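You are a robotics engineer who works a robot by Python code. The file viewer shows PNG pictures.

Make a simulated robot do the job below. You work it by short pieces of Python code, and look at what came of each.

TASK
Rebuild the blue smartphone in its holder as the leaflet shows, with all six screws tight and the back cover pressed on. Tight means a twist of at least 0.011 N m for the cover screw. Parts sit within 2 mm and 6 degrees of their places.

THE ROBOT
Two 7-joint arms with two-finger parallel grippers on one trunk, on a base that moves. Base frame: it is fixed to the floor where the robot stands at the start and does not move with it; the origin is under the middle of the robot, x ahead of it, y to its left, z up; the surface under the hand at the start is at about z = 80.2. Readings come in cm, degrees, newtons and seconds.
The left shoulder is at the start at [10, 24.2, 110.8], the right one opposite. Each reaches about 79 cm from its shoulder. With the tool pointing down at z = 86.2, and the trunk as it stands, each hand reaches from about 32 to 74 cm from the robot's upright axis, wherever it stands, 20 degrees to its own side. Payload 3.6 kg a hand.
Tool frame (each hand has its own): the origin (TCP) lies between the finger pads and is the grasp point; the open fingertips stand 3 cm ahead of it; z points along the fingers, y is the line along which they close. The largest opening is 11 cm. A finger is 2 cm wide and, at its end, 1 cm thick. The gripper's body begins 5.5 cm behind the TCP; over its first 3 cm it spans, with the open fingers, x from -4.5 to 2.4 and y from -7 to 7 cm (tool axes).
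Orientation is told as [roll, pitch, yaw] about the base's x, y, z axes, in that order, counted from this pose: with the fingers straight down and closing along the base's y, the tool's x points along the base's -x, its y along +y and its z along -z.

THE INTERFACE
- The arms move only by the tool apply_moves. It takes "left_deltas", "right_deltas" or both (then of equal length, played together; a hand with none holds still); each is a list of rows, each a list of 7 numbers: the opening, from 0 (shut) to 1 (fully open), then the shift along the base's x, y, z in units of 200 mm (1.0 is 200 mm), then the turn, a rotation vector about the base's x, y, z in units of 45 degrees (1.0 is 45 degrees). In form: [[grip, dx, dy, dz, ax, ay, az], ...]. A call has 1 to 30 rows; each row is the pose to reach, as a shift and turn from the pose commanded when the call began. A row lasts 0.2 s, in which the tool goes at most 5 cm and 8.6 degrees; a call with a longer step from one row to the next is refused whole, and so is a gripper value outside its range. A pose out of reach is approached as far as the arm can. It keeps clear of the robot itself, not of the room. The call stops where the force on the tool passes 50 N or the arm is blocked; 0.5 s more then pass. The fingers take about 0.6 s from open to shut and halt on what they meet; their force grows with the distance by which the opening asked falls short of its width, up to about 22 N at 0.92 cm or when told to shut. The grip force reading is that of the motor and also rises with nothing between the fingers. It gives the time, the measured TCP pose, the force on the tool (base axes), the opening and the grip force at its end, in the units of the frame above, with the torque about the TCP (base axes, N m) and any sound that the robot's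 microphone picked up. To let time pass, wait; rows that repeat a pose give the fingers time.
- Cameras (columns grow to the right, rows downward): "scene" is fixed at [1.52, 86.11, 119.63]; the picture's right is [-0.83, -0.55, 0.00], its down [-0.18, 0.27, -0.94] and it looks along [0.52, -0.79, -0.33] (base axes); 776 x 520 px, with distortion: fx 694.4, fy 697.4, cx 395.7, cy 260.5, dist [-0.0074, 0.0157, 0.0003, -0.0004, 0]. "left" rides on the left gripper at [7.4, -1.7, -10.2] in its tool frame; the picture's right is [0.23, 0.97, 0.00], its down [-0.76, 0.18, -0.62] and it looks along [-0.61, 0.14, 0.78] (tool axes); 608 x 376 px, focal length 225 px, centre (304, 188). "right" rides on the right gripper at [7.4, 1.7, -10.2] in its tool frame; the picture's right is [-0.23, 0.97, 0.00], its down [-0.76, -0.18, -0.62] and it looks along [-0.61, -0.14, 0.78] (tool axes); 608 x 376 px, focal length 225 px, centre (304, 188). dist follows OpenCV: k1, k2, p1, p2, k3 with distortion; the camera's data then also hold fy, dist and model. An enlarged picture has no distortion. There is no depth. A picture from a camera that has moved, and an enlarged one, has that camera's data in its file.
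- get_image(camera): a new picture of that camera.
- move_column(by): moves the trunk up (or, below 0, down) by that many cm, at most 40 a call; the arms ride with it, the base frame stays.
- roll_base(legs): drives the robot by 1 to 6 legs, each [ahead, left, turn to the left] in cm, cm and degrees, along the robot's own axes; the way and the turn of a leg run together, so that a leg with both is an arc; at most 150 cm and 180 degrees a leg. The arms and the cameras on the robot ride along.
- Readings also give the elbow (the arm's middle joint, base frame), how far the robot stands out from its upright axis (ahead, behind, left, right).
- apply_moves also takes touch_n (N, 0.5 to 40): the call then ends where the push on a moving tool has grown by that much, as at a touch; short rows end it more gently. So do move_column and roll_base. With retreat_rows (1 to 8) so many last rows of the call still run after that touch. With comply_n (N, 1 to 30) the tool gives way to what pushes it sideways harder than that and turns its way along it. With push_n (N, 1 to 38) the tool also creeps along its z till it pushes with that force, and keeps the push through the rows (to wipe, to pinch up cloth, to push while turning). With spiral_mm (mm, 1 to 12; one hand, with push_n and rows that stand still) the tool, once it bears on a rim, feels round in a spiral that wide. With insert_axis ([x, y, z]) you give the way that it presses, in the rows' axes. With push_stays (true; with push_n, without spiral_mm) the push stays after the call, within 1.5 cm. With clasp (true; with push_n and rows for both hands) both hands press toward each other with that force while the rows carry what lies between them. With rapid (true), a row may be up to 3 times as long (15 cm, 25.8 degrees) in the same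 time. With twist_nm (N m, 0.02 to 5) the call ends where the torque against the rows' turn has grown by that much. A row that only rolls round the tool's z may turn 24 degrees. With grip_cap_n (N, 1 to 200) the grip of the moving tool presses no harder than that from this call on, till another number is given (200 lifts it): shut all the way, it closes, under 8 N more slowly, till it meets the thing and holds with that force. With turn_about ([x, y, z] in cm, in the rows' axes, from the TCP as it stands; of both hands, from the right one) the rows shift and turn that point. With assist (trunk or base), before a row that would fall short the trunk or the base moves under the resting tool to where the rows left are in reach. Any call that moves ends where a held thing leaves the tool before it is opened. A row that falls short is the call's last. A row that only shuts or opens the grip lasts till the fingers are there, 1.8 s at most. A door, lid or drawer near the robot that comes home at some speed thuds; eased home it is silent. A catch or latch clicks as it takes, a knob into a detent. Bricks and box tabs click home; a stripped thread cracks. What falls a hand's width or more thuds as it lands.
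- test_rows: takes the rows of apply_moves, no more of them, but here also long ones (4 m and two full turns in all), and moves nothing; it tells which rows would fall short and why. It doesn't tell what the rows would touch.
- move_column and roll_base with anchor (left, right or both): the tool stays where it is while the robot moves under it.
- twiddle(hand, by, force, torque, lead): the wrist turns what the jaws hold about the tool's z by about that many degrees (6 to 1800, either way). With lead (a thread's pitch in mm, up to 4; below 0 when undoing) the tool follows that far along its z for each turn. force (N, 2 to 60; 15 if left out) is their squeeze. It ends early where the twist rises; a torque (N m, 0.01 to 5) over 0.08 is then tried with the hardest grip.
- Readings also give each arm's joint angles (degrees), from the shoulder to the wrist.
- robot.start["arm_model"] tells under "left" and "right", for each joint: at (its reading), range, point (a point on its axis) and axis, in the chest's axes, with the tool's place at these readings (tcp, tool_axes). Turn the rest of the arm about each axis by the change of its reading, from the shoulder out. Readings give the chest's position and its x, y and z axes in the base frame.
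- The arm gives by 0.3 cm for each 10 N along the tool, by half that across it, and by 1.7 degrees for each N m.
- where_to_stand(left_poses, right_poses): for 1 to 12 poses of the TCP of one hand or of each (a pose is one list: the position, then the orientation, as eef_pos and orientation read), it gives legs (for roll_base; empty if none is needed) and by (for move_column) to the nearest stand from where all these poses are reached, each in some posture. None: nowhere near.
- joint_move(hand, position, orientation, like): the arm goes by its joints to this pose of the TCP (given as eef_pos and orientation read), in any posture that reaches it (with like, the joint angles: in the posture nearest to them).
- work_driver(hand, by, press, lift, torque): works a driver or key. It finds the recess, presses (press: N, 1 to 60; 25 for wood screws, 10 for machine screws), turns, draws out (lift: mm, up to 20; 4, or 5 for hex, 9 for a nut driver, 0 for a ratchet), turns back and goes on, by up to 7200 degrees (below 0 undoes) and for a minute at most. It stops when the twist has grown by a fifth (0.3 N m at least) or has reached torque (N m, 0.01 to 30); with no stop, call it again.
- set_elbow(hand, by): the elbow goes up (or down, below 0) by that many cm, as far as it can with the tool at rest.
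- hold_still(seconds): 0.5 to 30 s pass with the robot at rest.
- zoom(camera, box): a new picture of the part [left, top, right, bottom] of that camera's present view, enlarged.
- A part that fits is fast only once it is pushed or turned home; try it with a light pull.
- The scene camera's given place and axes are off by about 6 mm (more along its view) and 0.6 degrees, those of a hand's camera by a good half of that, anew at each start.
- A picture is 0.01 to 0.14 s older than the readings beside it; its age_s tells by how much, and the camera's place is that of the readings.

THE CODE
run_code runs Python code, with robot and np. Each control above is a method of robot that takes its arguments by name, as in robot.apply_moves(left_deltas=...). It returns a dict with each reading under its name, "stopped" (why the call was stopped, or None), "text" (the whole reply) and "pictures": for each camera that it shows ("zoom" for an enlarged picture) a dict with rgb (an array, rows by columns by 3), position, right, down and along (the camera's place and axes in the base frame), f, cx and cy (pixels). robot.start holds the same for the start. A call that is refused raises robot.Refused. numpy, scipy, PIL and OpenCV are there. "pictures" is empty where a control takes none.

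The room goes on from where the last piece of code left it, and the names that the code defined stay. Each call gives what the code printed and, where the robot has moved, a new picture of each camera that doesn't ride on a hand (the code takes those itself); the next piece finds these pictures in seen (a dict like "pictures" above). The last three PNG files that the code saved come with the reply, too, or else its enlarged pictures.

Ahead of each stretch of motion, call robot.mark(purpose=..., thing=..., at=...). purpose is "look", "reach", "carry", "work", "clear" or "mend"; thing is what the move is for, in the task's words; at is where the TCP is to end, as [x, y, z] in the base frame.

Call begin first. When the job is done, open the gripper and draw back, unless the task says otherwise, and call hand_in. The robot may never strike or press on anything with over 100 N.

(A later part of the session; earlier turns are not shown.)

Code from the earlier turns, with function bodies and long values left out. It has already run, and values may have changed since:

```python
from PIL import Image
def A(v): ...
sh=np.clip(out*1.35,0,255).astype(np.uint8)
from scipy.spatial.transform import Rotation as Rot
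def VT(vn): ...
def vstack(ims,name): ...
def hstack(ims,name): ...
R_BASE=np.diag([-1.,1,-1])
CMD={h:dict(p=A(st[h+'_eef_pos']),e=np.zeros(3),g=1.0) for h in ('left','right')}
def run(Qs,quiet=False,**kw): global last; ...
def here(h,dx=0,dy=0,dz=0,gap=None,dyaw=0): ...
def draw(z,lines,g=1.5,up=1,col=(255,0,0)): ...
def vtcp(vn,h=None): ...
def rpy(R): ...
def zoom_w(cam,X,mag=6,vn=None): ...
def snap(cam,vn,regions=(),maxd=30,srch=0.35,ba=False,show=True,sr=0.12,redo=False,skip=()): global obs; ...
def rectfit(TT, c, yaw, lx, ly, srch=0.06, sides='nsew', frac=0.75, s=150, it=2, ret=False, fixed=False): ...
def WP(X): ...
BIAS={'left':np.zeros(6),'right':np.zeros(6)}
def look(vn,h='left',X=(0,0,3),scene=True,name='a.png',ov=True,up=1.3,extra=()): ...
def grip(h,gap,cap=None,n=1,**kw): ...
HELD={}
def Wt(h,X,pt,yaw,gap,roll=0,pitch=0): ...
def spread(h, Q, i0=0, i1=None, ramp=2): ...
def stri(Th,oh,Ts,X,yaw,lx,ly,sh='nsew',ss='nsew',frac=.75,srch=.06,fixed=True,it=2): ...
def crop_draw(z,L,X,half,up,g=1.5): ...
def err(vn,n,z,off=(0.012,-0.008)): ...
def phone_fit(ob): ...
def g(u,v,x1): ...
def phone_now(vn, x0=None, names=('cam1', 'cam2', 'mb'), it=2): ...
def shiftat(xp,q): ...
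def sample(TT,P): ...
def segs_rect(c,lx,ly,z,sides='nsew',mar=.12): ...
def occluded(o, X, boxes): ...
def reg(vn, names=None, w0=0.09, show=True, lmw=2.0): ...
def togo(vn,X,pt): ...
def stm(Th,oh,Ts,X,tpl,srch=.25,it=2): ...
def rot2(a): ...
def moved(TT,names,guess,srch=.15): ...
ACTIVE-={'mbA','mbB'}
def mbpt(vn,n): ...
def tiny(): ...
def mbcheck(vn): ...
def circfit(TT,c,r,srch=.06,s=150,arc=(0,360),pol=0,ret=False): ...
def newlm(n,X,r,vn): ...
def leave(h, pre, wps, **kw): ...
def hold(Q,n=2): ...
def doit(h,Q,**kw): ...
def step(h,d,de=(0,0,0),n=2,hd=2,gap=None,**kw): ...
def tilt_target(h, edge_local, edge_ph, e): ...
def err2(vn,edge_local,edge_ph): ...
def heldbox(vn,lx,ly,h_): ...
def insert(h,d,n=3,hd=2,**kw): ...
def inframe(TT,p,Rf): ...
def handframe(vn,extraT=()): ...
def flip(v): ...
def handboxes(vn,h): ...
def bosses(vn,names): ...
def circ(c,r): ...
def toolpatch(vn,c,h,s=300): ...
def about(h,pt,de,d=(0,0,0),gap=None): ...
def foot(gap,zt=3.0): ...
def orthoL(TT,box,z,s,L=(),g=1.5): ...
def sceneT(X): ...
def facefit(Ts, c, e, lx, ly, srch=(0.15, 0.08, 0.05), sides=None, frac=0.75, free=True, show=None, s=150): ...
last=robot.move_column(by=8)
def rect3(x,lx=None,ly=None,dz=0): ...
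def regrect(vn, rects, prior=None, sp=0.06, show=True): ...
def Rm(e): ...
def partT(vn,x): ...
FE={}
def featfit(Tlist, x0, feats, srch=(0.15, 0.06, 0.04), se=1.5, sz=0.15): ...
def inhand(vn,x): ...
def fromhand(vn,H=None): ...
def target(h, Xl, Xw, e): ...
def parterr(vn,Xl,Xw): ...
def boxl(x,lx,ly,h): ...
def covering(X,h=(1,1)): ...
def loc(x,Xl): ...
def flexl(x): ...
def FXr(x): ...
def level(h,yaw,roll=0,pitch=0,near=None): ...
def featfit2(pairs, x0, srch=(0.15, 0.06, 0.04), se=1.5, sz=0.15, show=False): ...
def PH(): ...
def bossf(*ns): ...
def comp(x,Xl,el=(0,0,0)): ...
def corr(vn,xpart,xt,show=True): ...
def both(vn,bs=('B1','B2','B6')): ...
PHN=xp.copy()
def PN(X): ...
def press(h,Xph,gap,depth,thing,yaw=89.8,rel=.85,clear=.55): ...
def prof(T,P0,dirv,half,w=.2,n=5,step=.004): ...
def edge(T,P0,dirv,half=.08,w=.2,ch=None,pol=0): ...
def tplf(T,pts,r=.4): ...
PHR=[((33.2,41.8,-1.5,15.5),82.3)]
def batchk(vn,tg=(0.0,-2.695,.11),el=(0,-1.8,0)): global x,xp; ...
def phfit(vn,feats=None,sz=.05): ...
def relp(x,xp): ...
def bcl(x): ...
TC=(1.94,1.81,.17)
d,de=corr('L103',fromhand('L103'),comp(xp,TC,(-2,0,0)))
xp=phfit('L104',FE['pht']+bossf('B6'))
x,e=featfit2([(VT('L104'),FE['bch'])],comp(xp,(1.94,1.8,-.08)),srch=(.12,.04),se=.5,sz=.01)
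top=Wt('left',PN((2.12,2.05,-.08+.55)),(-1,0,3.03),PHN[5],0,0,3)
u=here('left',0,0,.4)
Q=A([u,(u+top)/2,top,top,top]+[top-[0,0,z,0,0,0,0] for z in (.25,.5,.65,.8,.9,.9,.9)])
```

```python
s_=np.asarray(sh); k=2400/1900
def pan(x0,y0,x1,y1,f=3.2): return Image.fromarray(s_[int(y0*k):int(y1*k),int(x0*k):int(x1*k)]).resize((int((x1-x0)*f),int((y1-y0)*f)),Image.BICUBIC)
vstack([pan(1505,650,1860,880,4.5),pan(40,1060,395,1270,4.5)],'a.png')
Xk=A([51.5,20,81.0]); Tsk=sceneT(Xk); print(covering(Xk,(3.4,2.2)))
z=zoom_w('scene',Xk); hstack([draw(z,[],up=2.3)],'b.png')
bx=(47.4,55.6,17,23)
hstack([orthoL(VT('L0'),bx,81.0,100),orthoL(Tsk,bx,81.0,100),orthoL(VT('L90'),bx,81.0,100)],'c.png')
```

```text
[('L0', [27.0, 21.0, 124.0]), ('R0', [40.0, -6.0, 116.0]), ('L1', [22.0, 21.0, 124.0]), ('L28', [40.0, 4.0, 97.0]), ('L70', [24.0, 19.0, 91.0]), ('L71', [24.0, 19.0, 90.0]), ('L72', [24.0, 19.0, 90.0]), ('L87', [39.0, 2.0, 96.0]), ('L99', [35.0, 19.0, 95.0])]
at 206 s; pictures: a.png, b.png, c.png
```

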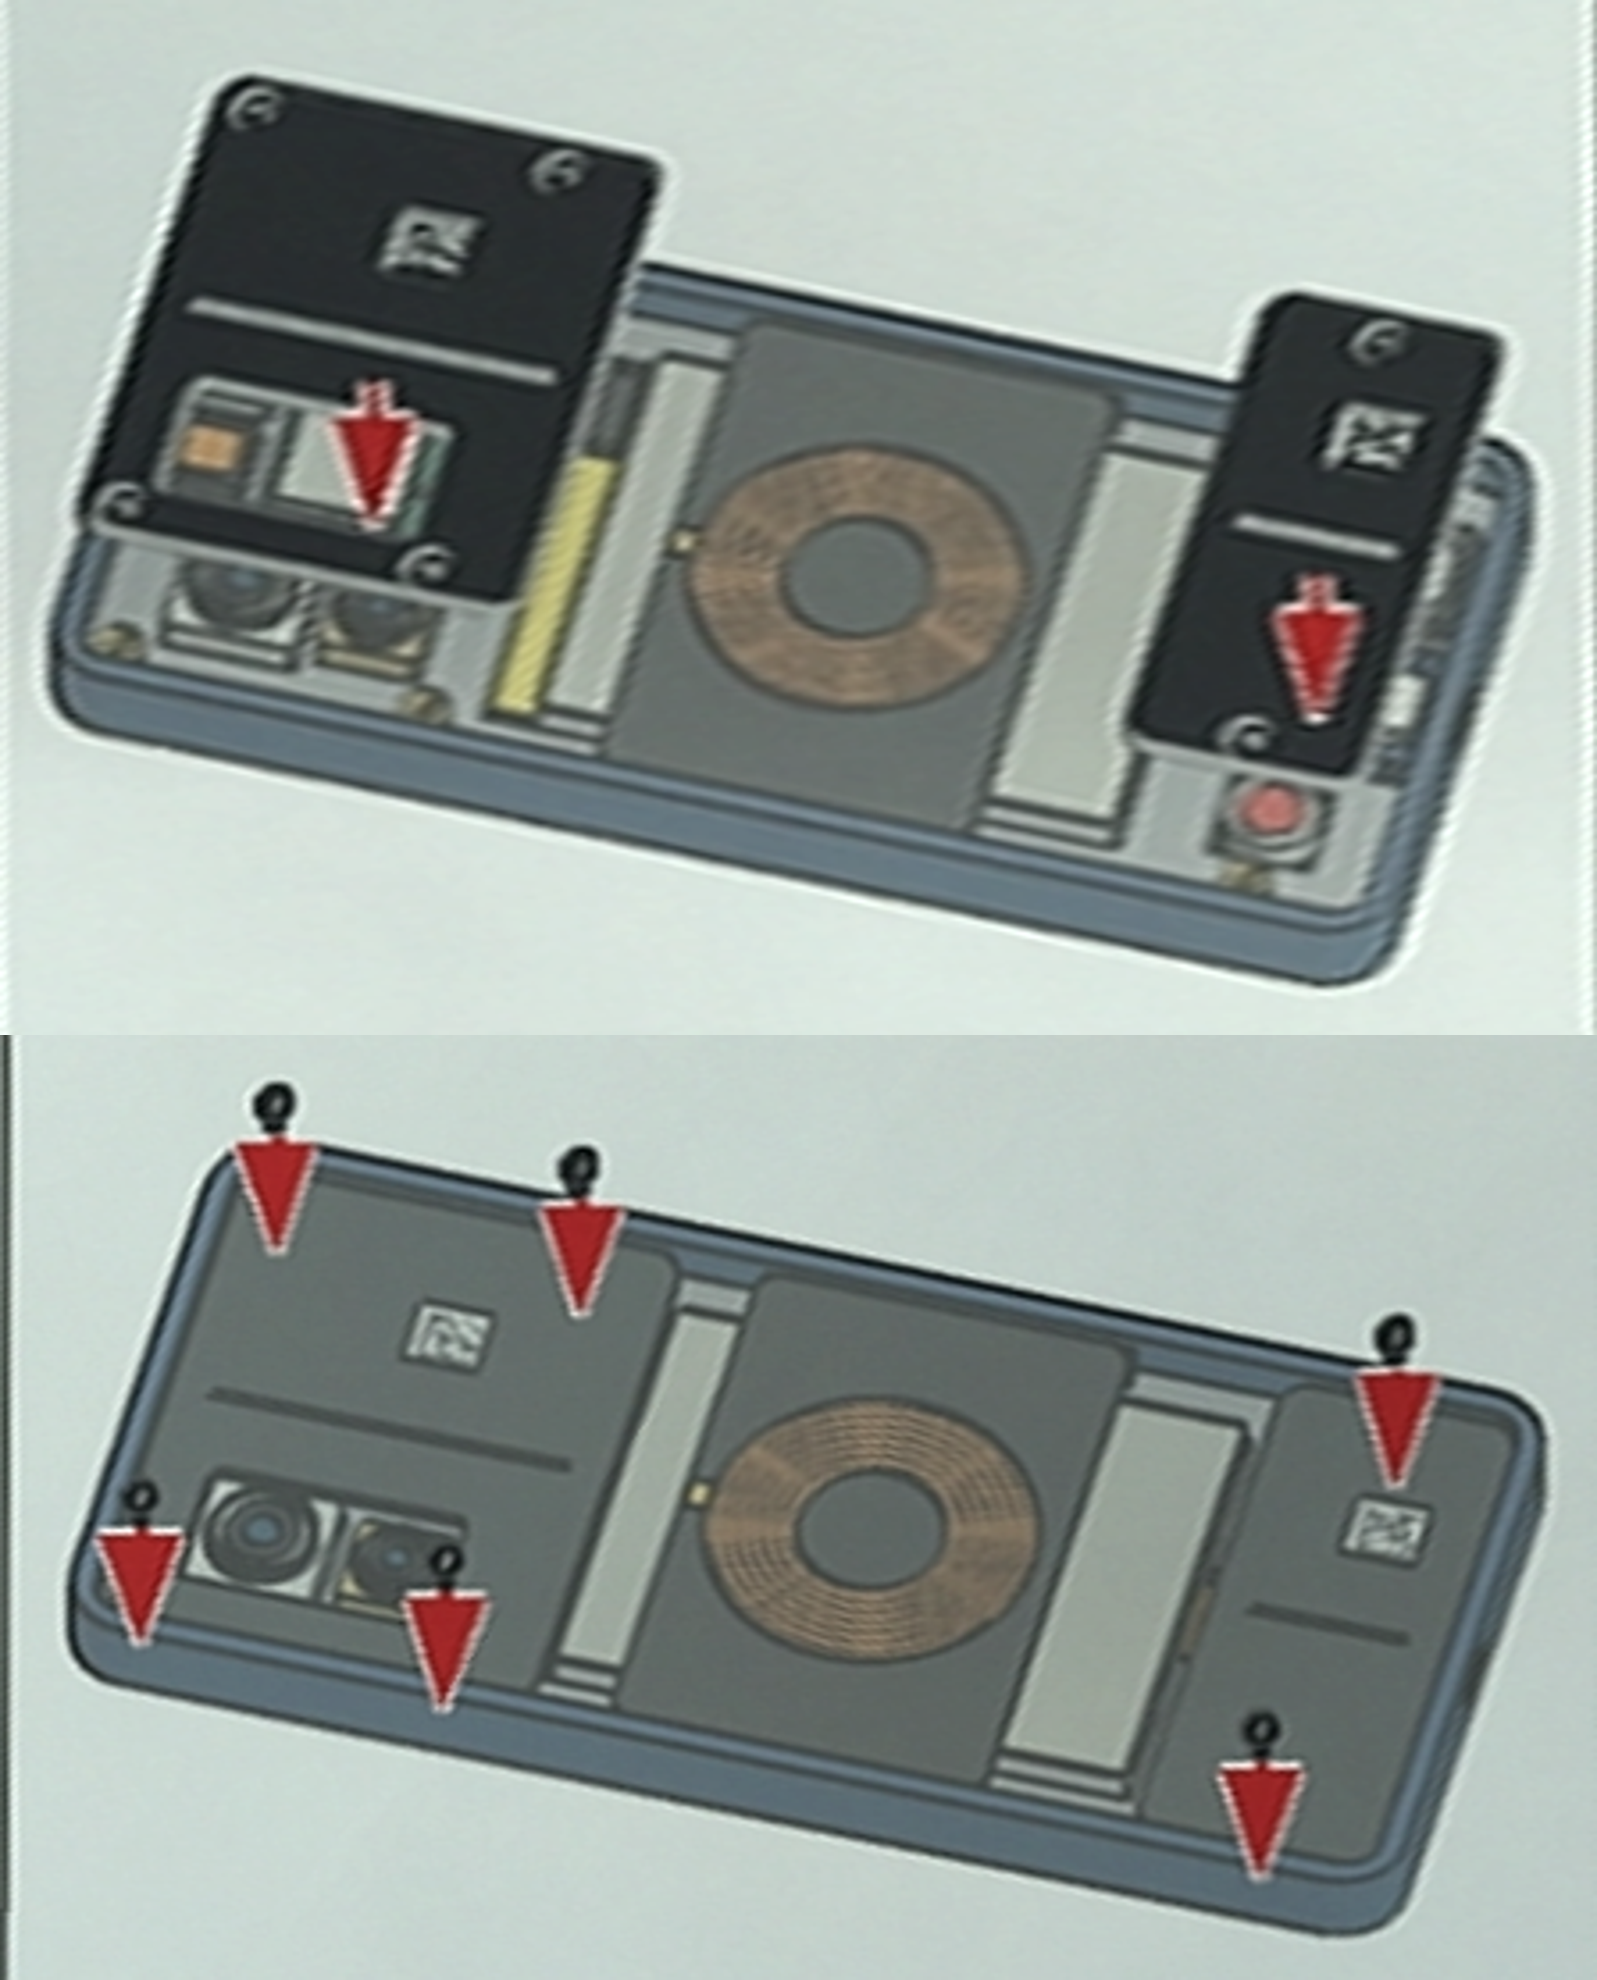

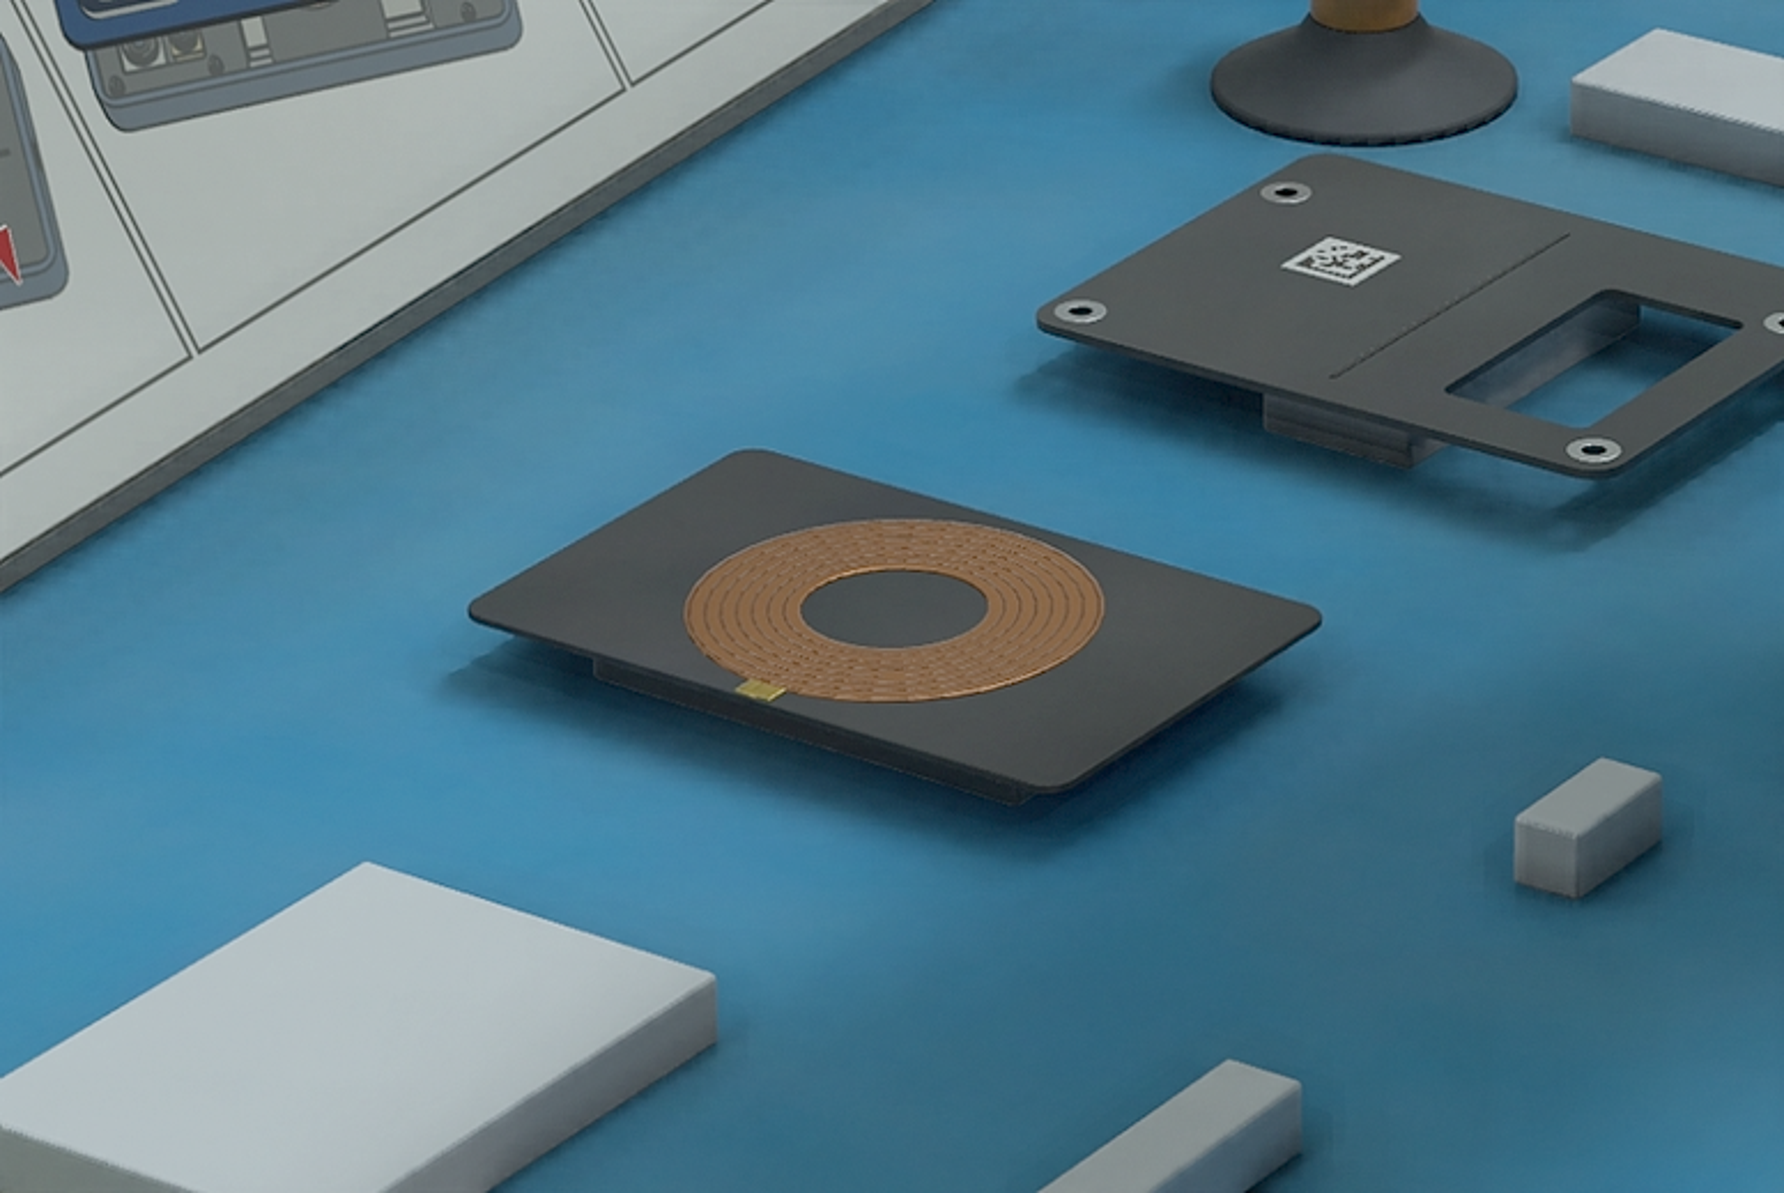

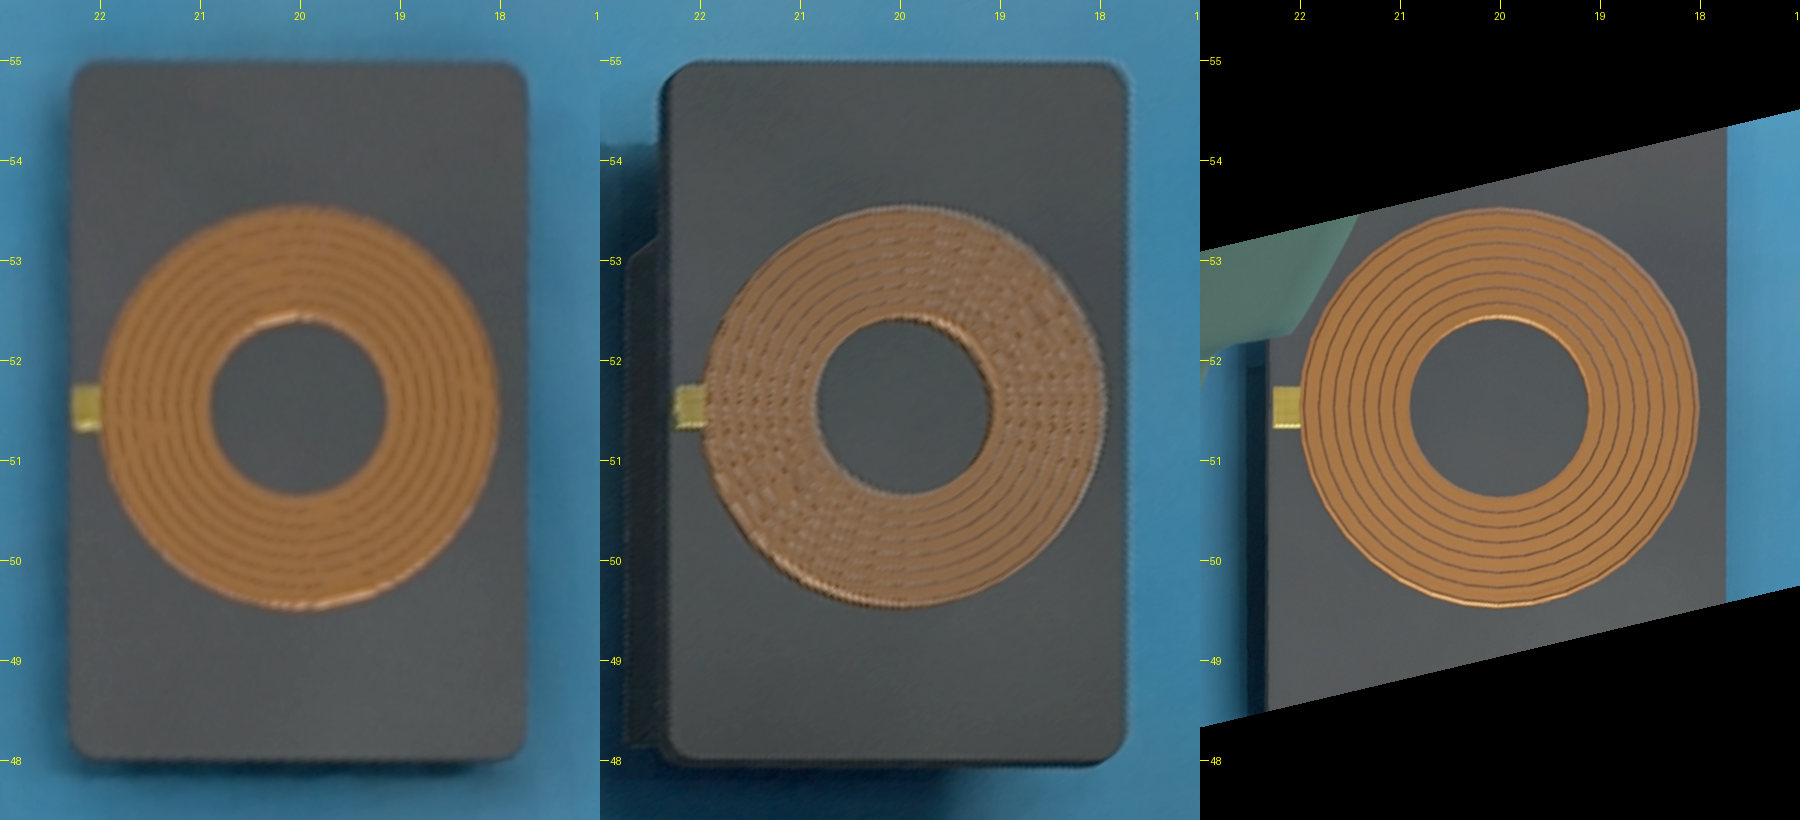

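```python
FE['coil']=[('c',A([0,0,0.02]),.89,1),('r',A([0,0]),7.0,4.6,'ne',.7)]
CO,e=featfit2([(VT('L0'),FE['coil']),(Tsk,FE['coil']),(VT('L90'),[FE['coil'][0],('r',A([0,0]),7,4.6,'e',.5)])],A([51.51,20.01,80.98,0,0,-.1]),srch=(.08,.05),se=.1,sz=.1,show=True); print(np.round(CO,3),e)
ptK=A([0,0,2.84]); BIAS['left']=A([0.03,-0.04,-0.05,0.15,0,0.1])
pre=Wt('left',CO[:3],ptK+[0,0,1.2],CO[5],5.5)
mid=pre.copy(); mid[:3]+=[-1,-.8,2.5]
up=here('left',1.2,1,2.7,gap=2.0)
Q=leave('left',[(0,0,.5),(0,0,1.2)],[up,mid,pre]); Q=spread('left',Q,2,len(Q)-2)
Q=hold(Q,2); print(len(Q),np.round(Q[:,[0,1,2,5,6]],1))
robot.mark(purpose='reach',thing='charging coil',at=(pre[:3]-[0,0,1.2]).tolist())
doit('left',Q,grip_cap_n=200)
KR=[((47.4,55.6,17,23),81.0)]
snap('left','L106',KR)
look('L106',X=(0,0,4),extra=[rect3(np.r_[CO,7,4.6])])
z=zoom_w('scene',PN((1,2,0))); hstack([crop_draw(z,[],PN((.5,2,0)),(200,110),4)],'b.png')
```

```text
res [ 0.    -0.01  -0.011 -0.01  -0.001 -0.003  0.016 -0.048 -0.008 -0.01
 -0.01  -0.005  0.007 -0.007  0.01   0.012]
[ 5.1506e+01  2.0022e+01  8.0997e+01  4.7000e-02  8.5000e-02 -1.8200e-01] 0.0097
12 [[38.9 10.6 85.5 -0.1  0. ]
 [38.9 10.6 86.2 -0.1  0. ]
 [39.5 11.1 87.  -0.1  1.1]
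 [41.3 12.5 87.6 -0.1  2.4]
 [43.7 14.2 87.6 -0.1  3.2]
 [46.1 15.9 87.6 -0.1  4. ]
 [48.5 17.7 87.5 -0.1  4.8]
 [50.4 19.1 87.  -0.1  5.4]
 [51.2 19.7 85.7 -0.1  5.5]
 [51.5 20.  85.  -0.1  5.5]
 [51.5 20.  85.  -0.1  5.5]
 [51.5 20.  85.  -0.1  5.5]]
t 208.1 stop=None | left p[51.63, 19.88, 85.07] o[-0.1, 0.3, 0.0] F[-0.2, 0.7, 0.5] gap 5.46 gf 0.1 left joints allow a turn about the tool's z of: [10.0, -350.0]
L106 {'P1': 0.02, 'P2': 0.03, 'P3': 0.02, 'P4': 0.03, 'coil': 0.04} tcp [51.592 19.949 85.082] [-0.17  0.28 -0.15] minus cmd [ 0.056 -0.033  0.094]
at 208 s; pictures: scene, a.png, b.png
```

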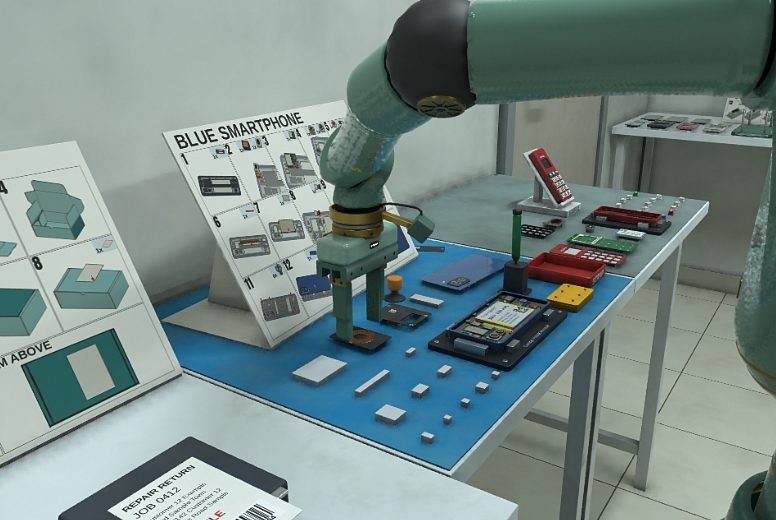

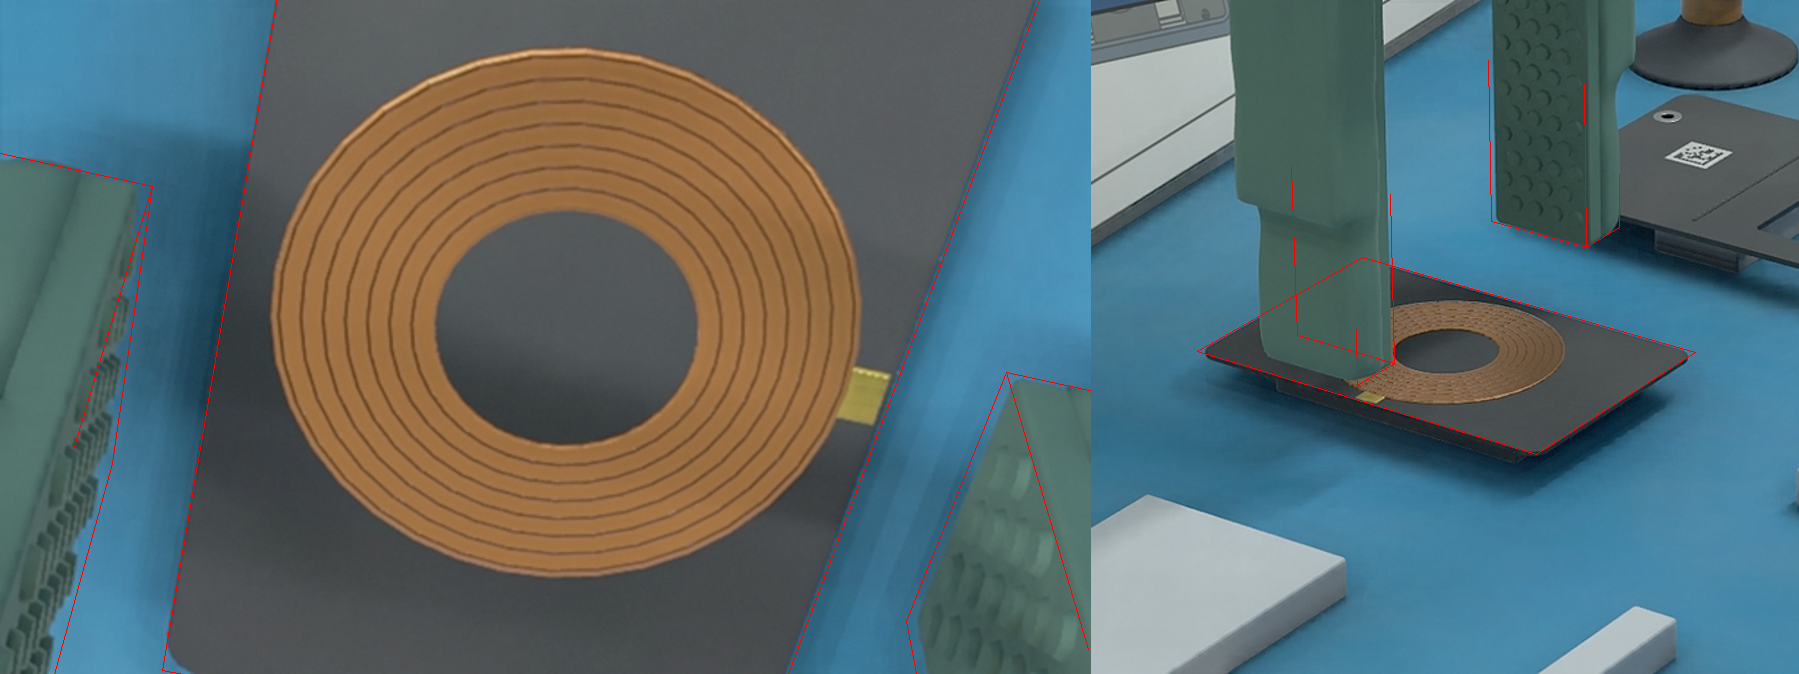

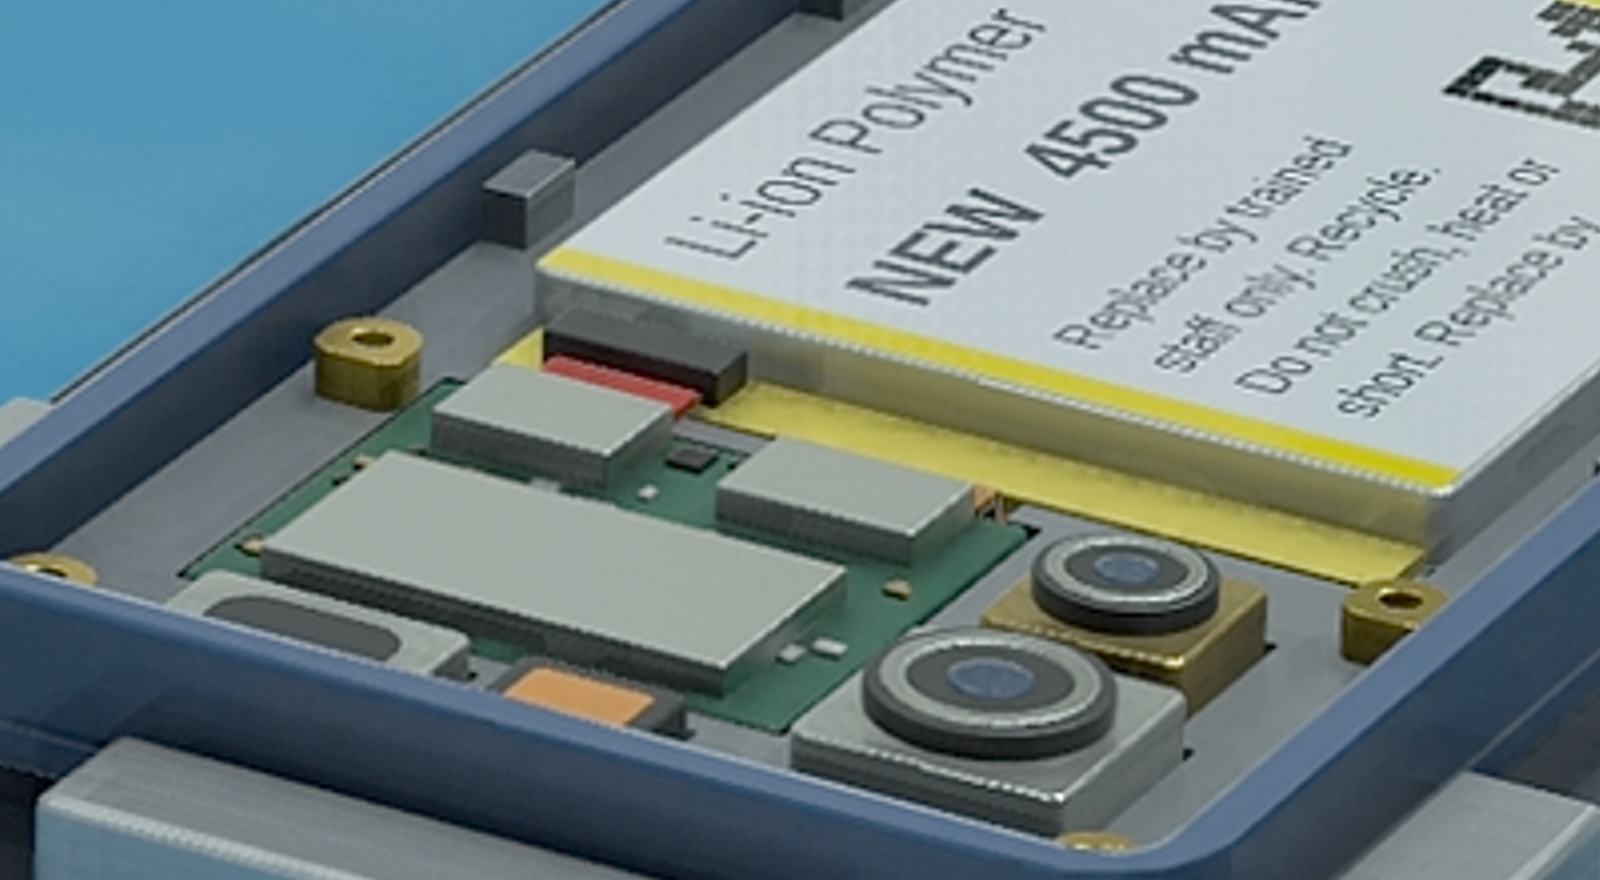

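```python
T_=partT('L106',CO); y,e=rectfit(T_,(0,0,0),0,7,4.6,srch=.08,frac=.8); print(np.round(y,3),e, circfit(T_,(0,0,.02),.89,pol=1),circfit(T_,(0,0,.02),1.99,pol=-1))
CO=comp(CO,(y[0],y[1],0),(0,0,y[2])); CO[3:5]=0
FE['coilh']=[('c',A([0,0,0.02]),.89,1),('r',A([0,0]),y[3],y[4],'ns',.7),('r',A([-2.4,0]),1.6,y[4],'ew',.9)]
KS=y[3:5]
d=togo('L106',CO[:3],ptK); de=A([0,0,CO[5]])-rpy(vtcp('L106')[1])
step('left',d+[0,0,.03],de=de,n=3,hd=3,gap=5.05)
snap('left','L107',KR)
x,e=featfit2([(VT('L107'),FE['coilh'])],CO,srch=(.1,.04),se=.1,sz=.01); print(np.round(x-CO,3),e)
togo('L107',x[:3],ptK)
look('L107',X=(0,1,3),extra=[rect3(np.r_[x,KS])])
```

```text
[-2.000e-03 -1.700e-02 -1.000e-02  6.975e+00  4.583e+00] 0.000937763859512275 (array([ 0.00371051, -0.0126202 ,  0.02      ]), np.float64(0.8909474849782967), 0.0010348059493513473, 60) (array([ 0.01307629, -0.01345217,  0.02      ]), np.float64(1.9965514175630568), 0.0014221499835845863, 59)
in tool [0.068 0.068 4.085] to go [-0.074  0.064 -1.244]
t 209.4 stop=None | left p[51.43, 20.07, 83.76] o[0.4, -0.2, 0.0] F[-0.5, 0.5, -0.7] gap 5.08 gf 0.1 left joints allow a turn about the tool's z of: [10.0, -350.0]
L107 {'P1': 0.03, 'P2': 0.04, 'P3': 0.04, 'P4': 0.03, 'coil': 0.05} tcp [51.4   20.015 83.832] [ 0.09 -0.02 -0.11] minus cmd [-0.062 -0.032  0.059]
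[-0.003  0.006 -0.001  0.004  0.036  0.022] 0.0009
in tool [-0.101 -0.008  2.835] to go [ 0.101 -0.008  0.005]
at 209 s; pictures: scene, a.png
```

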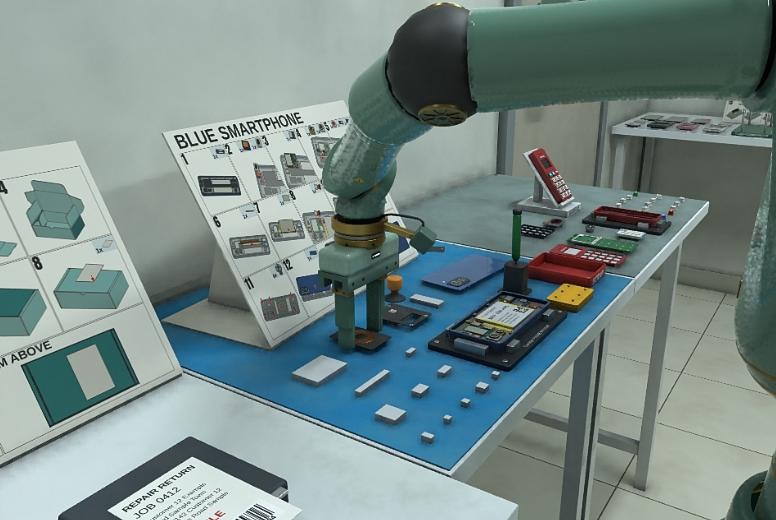

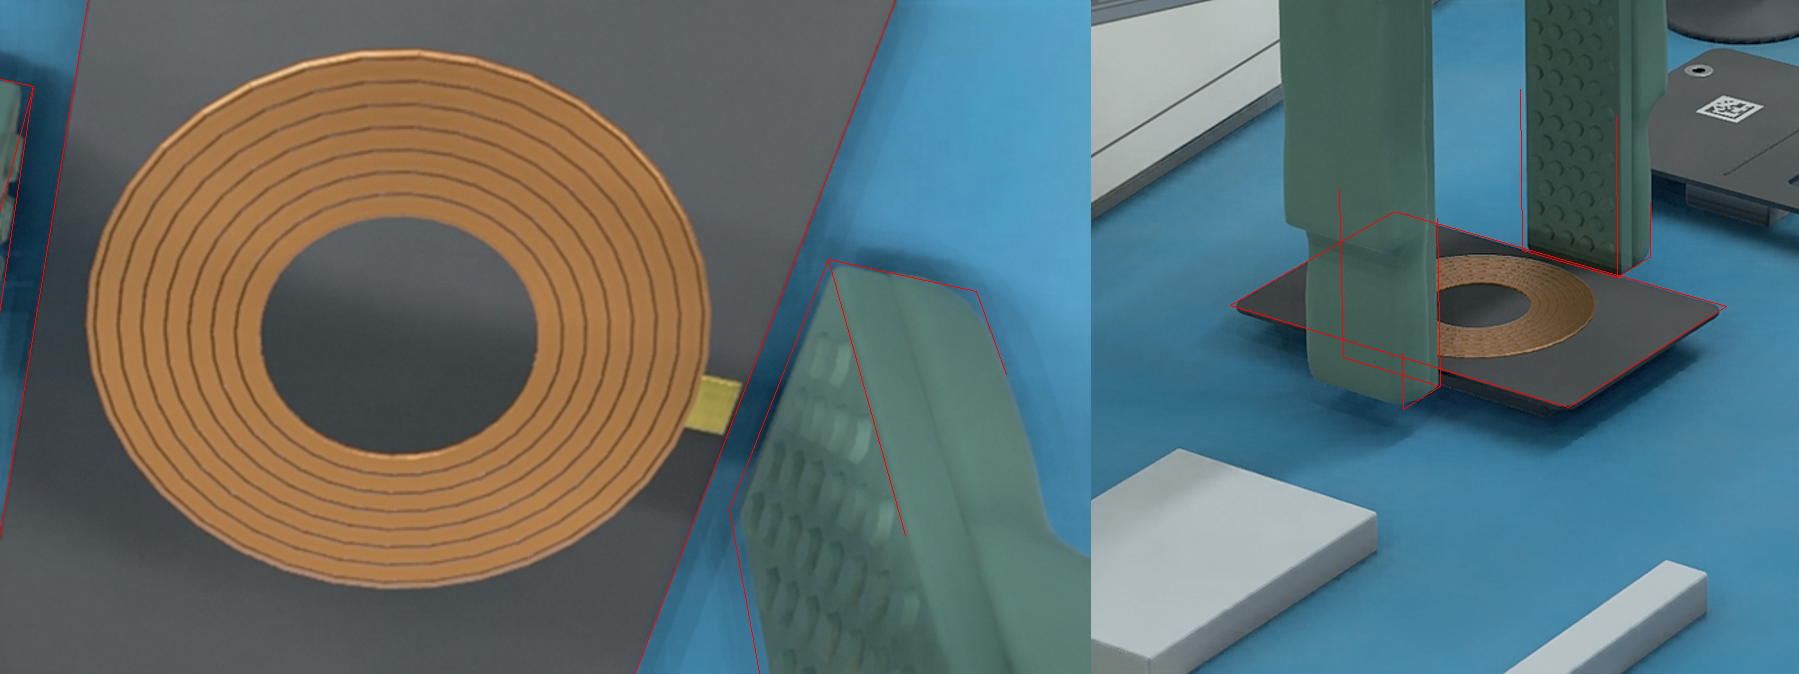

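```python
grip('left',0,cap=5); ACTIVE.discard('coil')
snap('left','L108',KR)
x,e=featfit2([(VT('L108'),FE['coilh'])],CO,srch=(.12,.04),se=.3,sz=.02); print(np.round(x-CO,3),e)
pt,Rh=inhand('L108',x); print(np.round(pt,3),np.round(Rot.from_matrix(R_BASE@Rh).as_euler('xyz',degrees=True),2))
look('L108',X=(0,1,3),extra=[rect3(np.r_[x,KS])])
```

```text
t 210.4 stop=None | left p[51.47, 20.08, 83.84] o[0.3, -0.1, 0.1] F[0.1, 0.8, 0.6] gap 4.55 gf 6.1 left joints allow a turn about the tool's z of: [10.0, -350.0]
L108 {'P1': 0.01, 'P2': 0.0, 'P3': 0.0, 'P4': 0.02} tcp [51.494 19.994 83.854] [ 0.14 -0.   -0.01] minus cmd [ 0.031 -0.053  0.081]
[ 0.035 -0.022  0.009  0.06   0.01   0.119] 0.001
[-0.046 -0.017  2.847] [-0.08  0.01 -0.07]
at 210 s; pictures: scene, a.png
```

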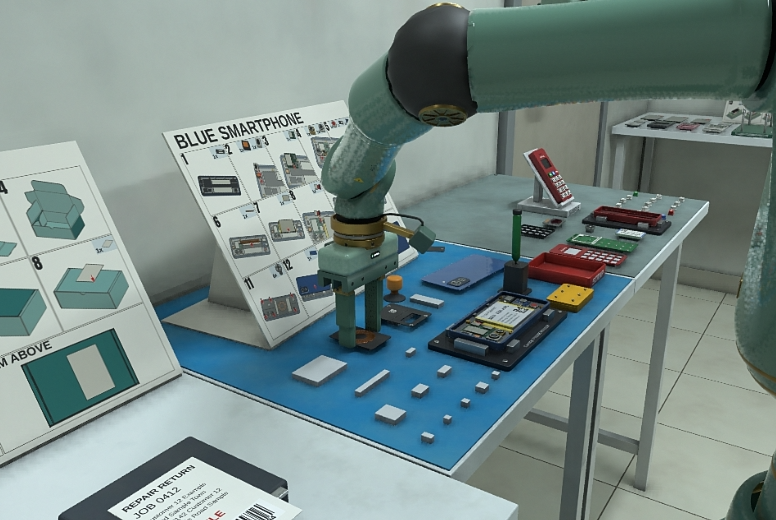

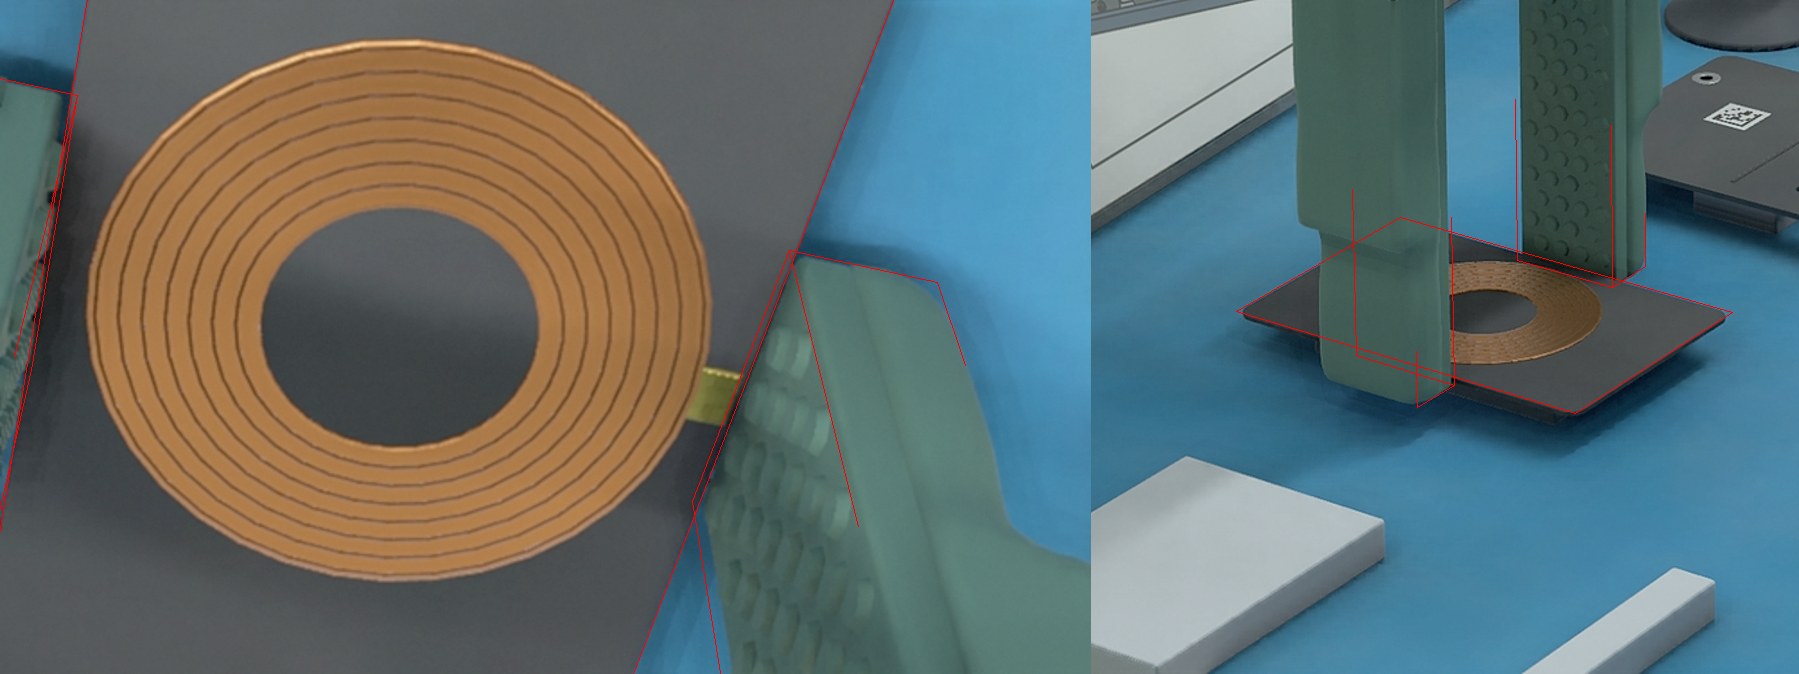

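```python
HELD['left']=dict(pt=pt,R=Rh,dyaw=0,box=(A([-3.55,-2.35,-.05]),A([3.55,2.35,.1])))
eP=level('left',PHN[5]); BIAS['left']=A([0.06,-0.03,-0.08,0.15,0,0.1])
TK=(0,-2.39,.225)
hov=target('left',(0,0,0),PN(TK)+[0,0,.55],eP)
up=here('left',-.9,-.9,4.0); m2=hov.copy(); m2[:3]+=[0.8,.8,1.7]; up[2]=m2[2]
Q=leave('left',[(0,0,.2),(0,0,.8)],[up,m2,hov],v=2.8,blend=2); Q=spread('left',Q,2,len(Q)-2); Q=hold(Q,3)
print(np.round(Q[:,:3],1))
robot.mark(purpose='carry',thing='charging coil',at=(hov[:3]-[0,0,.55]).tolist())
doit('left',Q)
def chk(vn,feats,tg,el=(0,0,0),pf=None,se=.3,sz=.02,box=(-4.2,4.2,-10,6.8),z=.2,s=100):
    global x,xp
    snap('left',vn,PHR,skip=('mbA','mbB'),show=False); xp=phfit(vn,pf)
    x,e=featfit2([(VT(vn),feats)],fromhand(vn),srch=(.08,.04),se=se,sz=sz); print('slip',np.round(x-fromhand(vn),3),e)
    hstack([orthoL(partT(vn,xp),box,z,s)],'c.png')
    return corr(vn,x,comp(xp,tg,el))
FE['pho']=FE['ph'][:6]+FE['ph'][7:]
d,de=chk('L109',FE['coilh'],TK,pf=FE['pho'])
Tsc=sceneT(PN((0,-2.5,0))); hstack([draw(Tsc[0],[rect3(np.r_[x,KS])],up=2.)],'b.png')
```

```text
[[51.5 20.  84. ]
 [51.5 20.  84.6]
 [51.2 19.8 85.5]
 [50.5 19.1 87.1]
 [48.8 17.4 87.6]
 [47.  15.6 87.6]
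 [45.3 13.9 87.6]
 [43.5 12.2 87.6]
 [41.8 10.4 87.6]
 [40.   8.7 87.6]
 [38.5  7.2 87.4]
 [37.8  6.5 86.5]
 [37.5  6.2 85.9]
 [37.5  6.2 85.9]
 [37.5  6.2 85.9]
 [37.5  6.2 85.9]]
t 213.7 stop=None | left p[37.51, 6.35, 85.98] o[0.4, -0.1, 0.1] F[0.5, -0.3, -0.6] gap 4.55 gf 6.9 left joints allow a turn about the tool's z of: [60.0, -320.0]
phone [ 0.017 -0.002  0.025  0.005  0.004 -0.056] 0.0011
slip [ 0.009 -0.002  0.026 -0.011 -0.816 -0.064] 0.0015
part to go [ 0.007 -0.048 -0.571] [-0.07  0.76  0.01] tool [ 0.044 -0.044 -0.571] [-0.07  0.76  0.01]
at 214 s; pictures: scene, c.png, b.png
```

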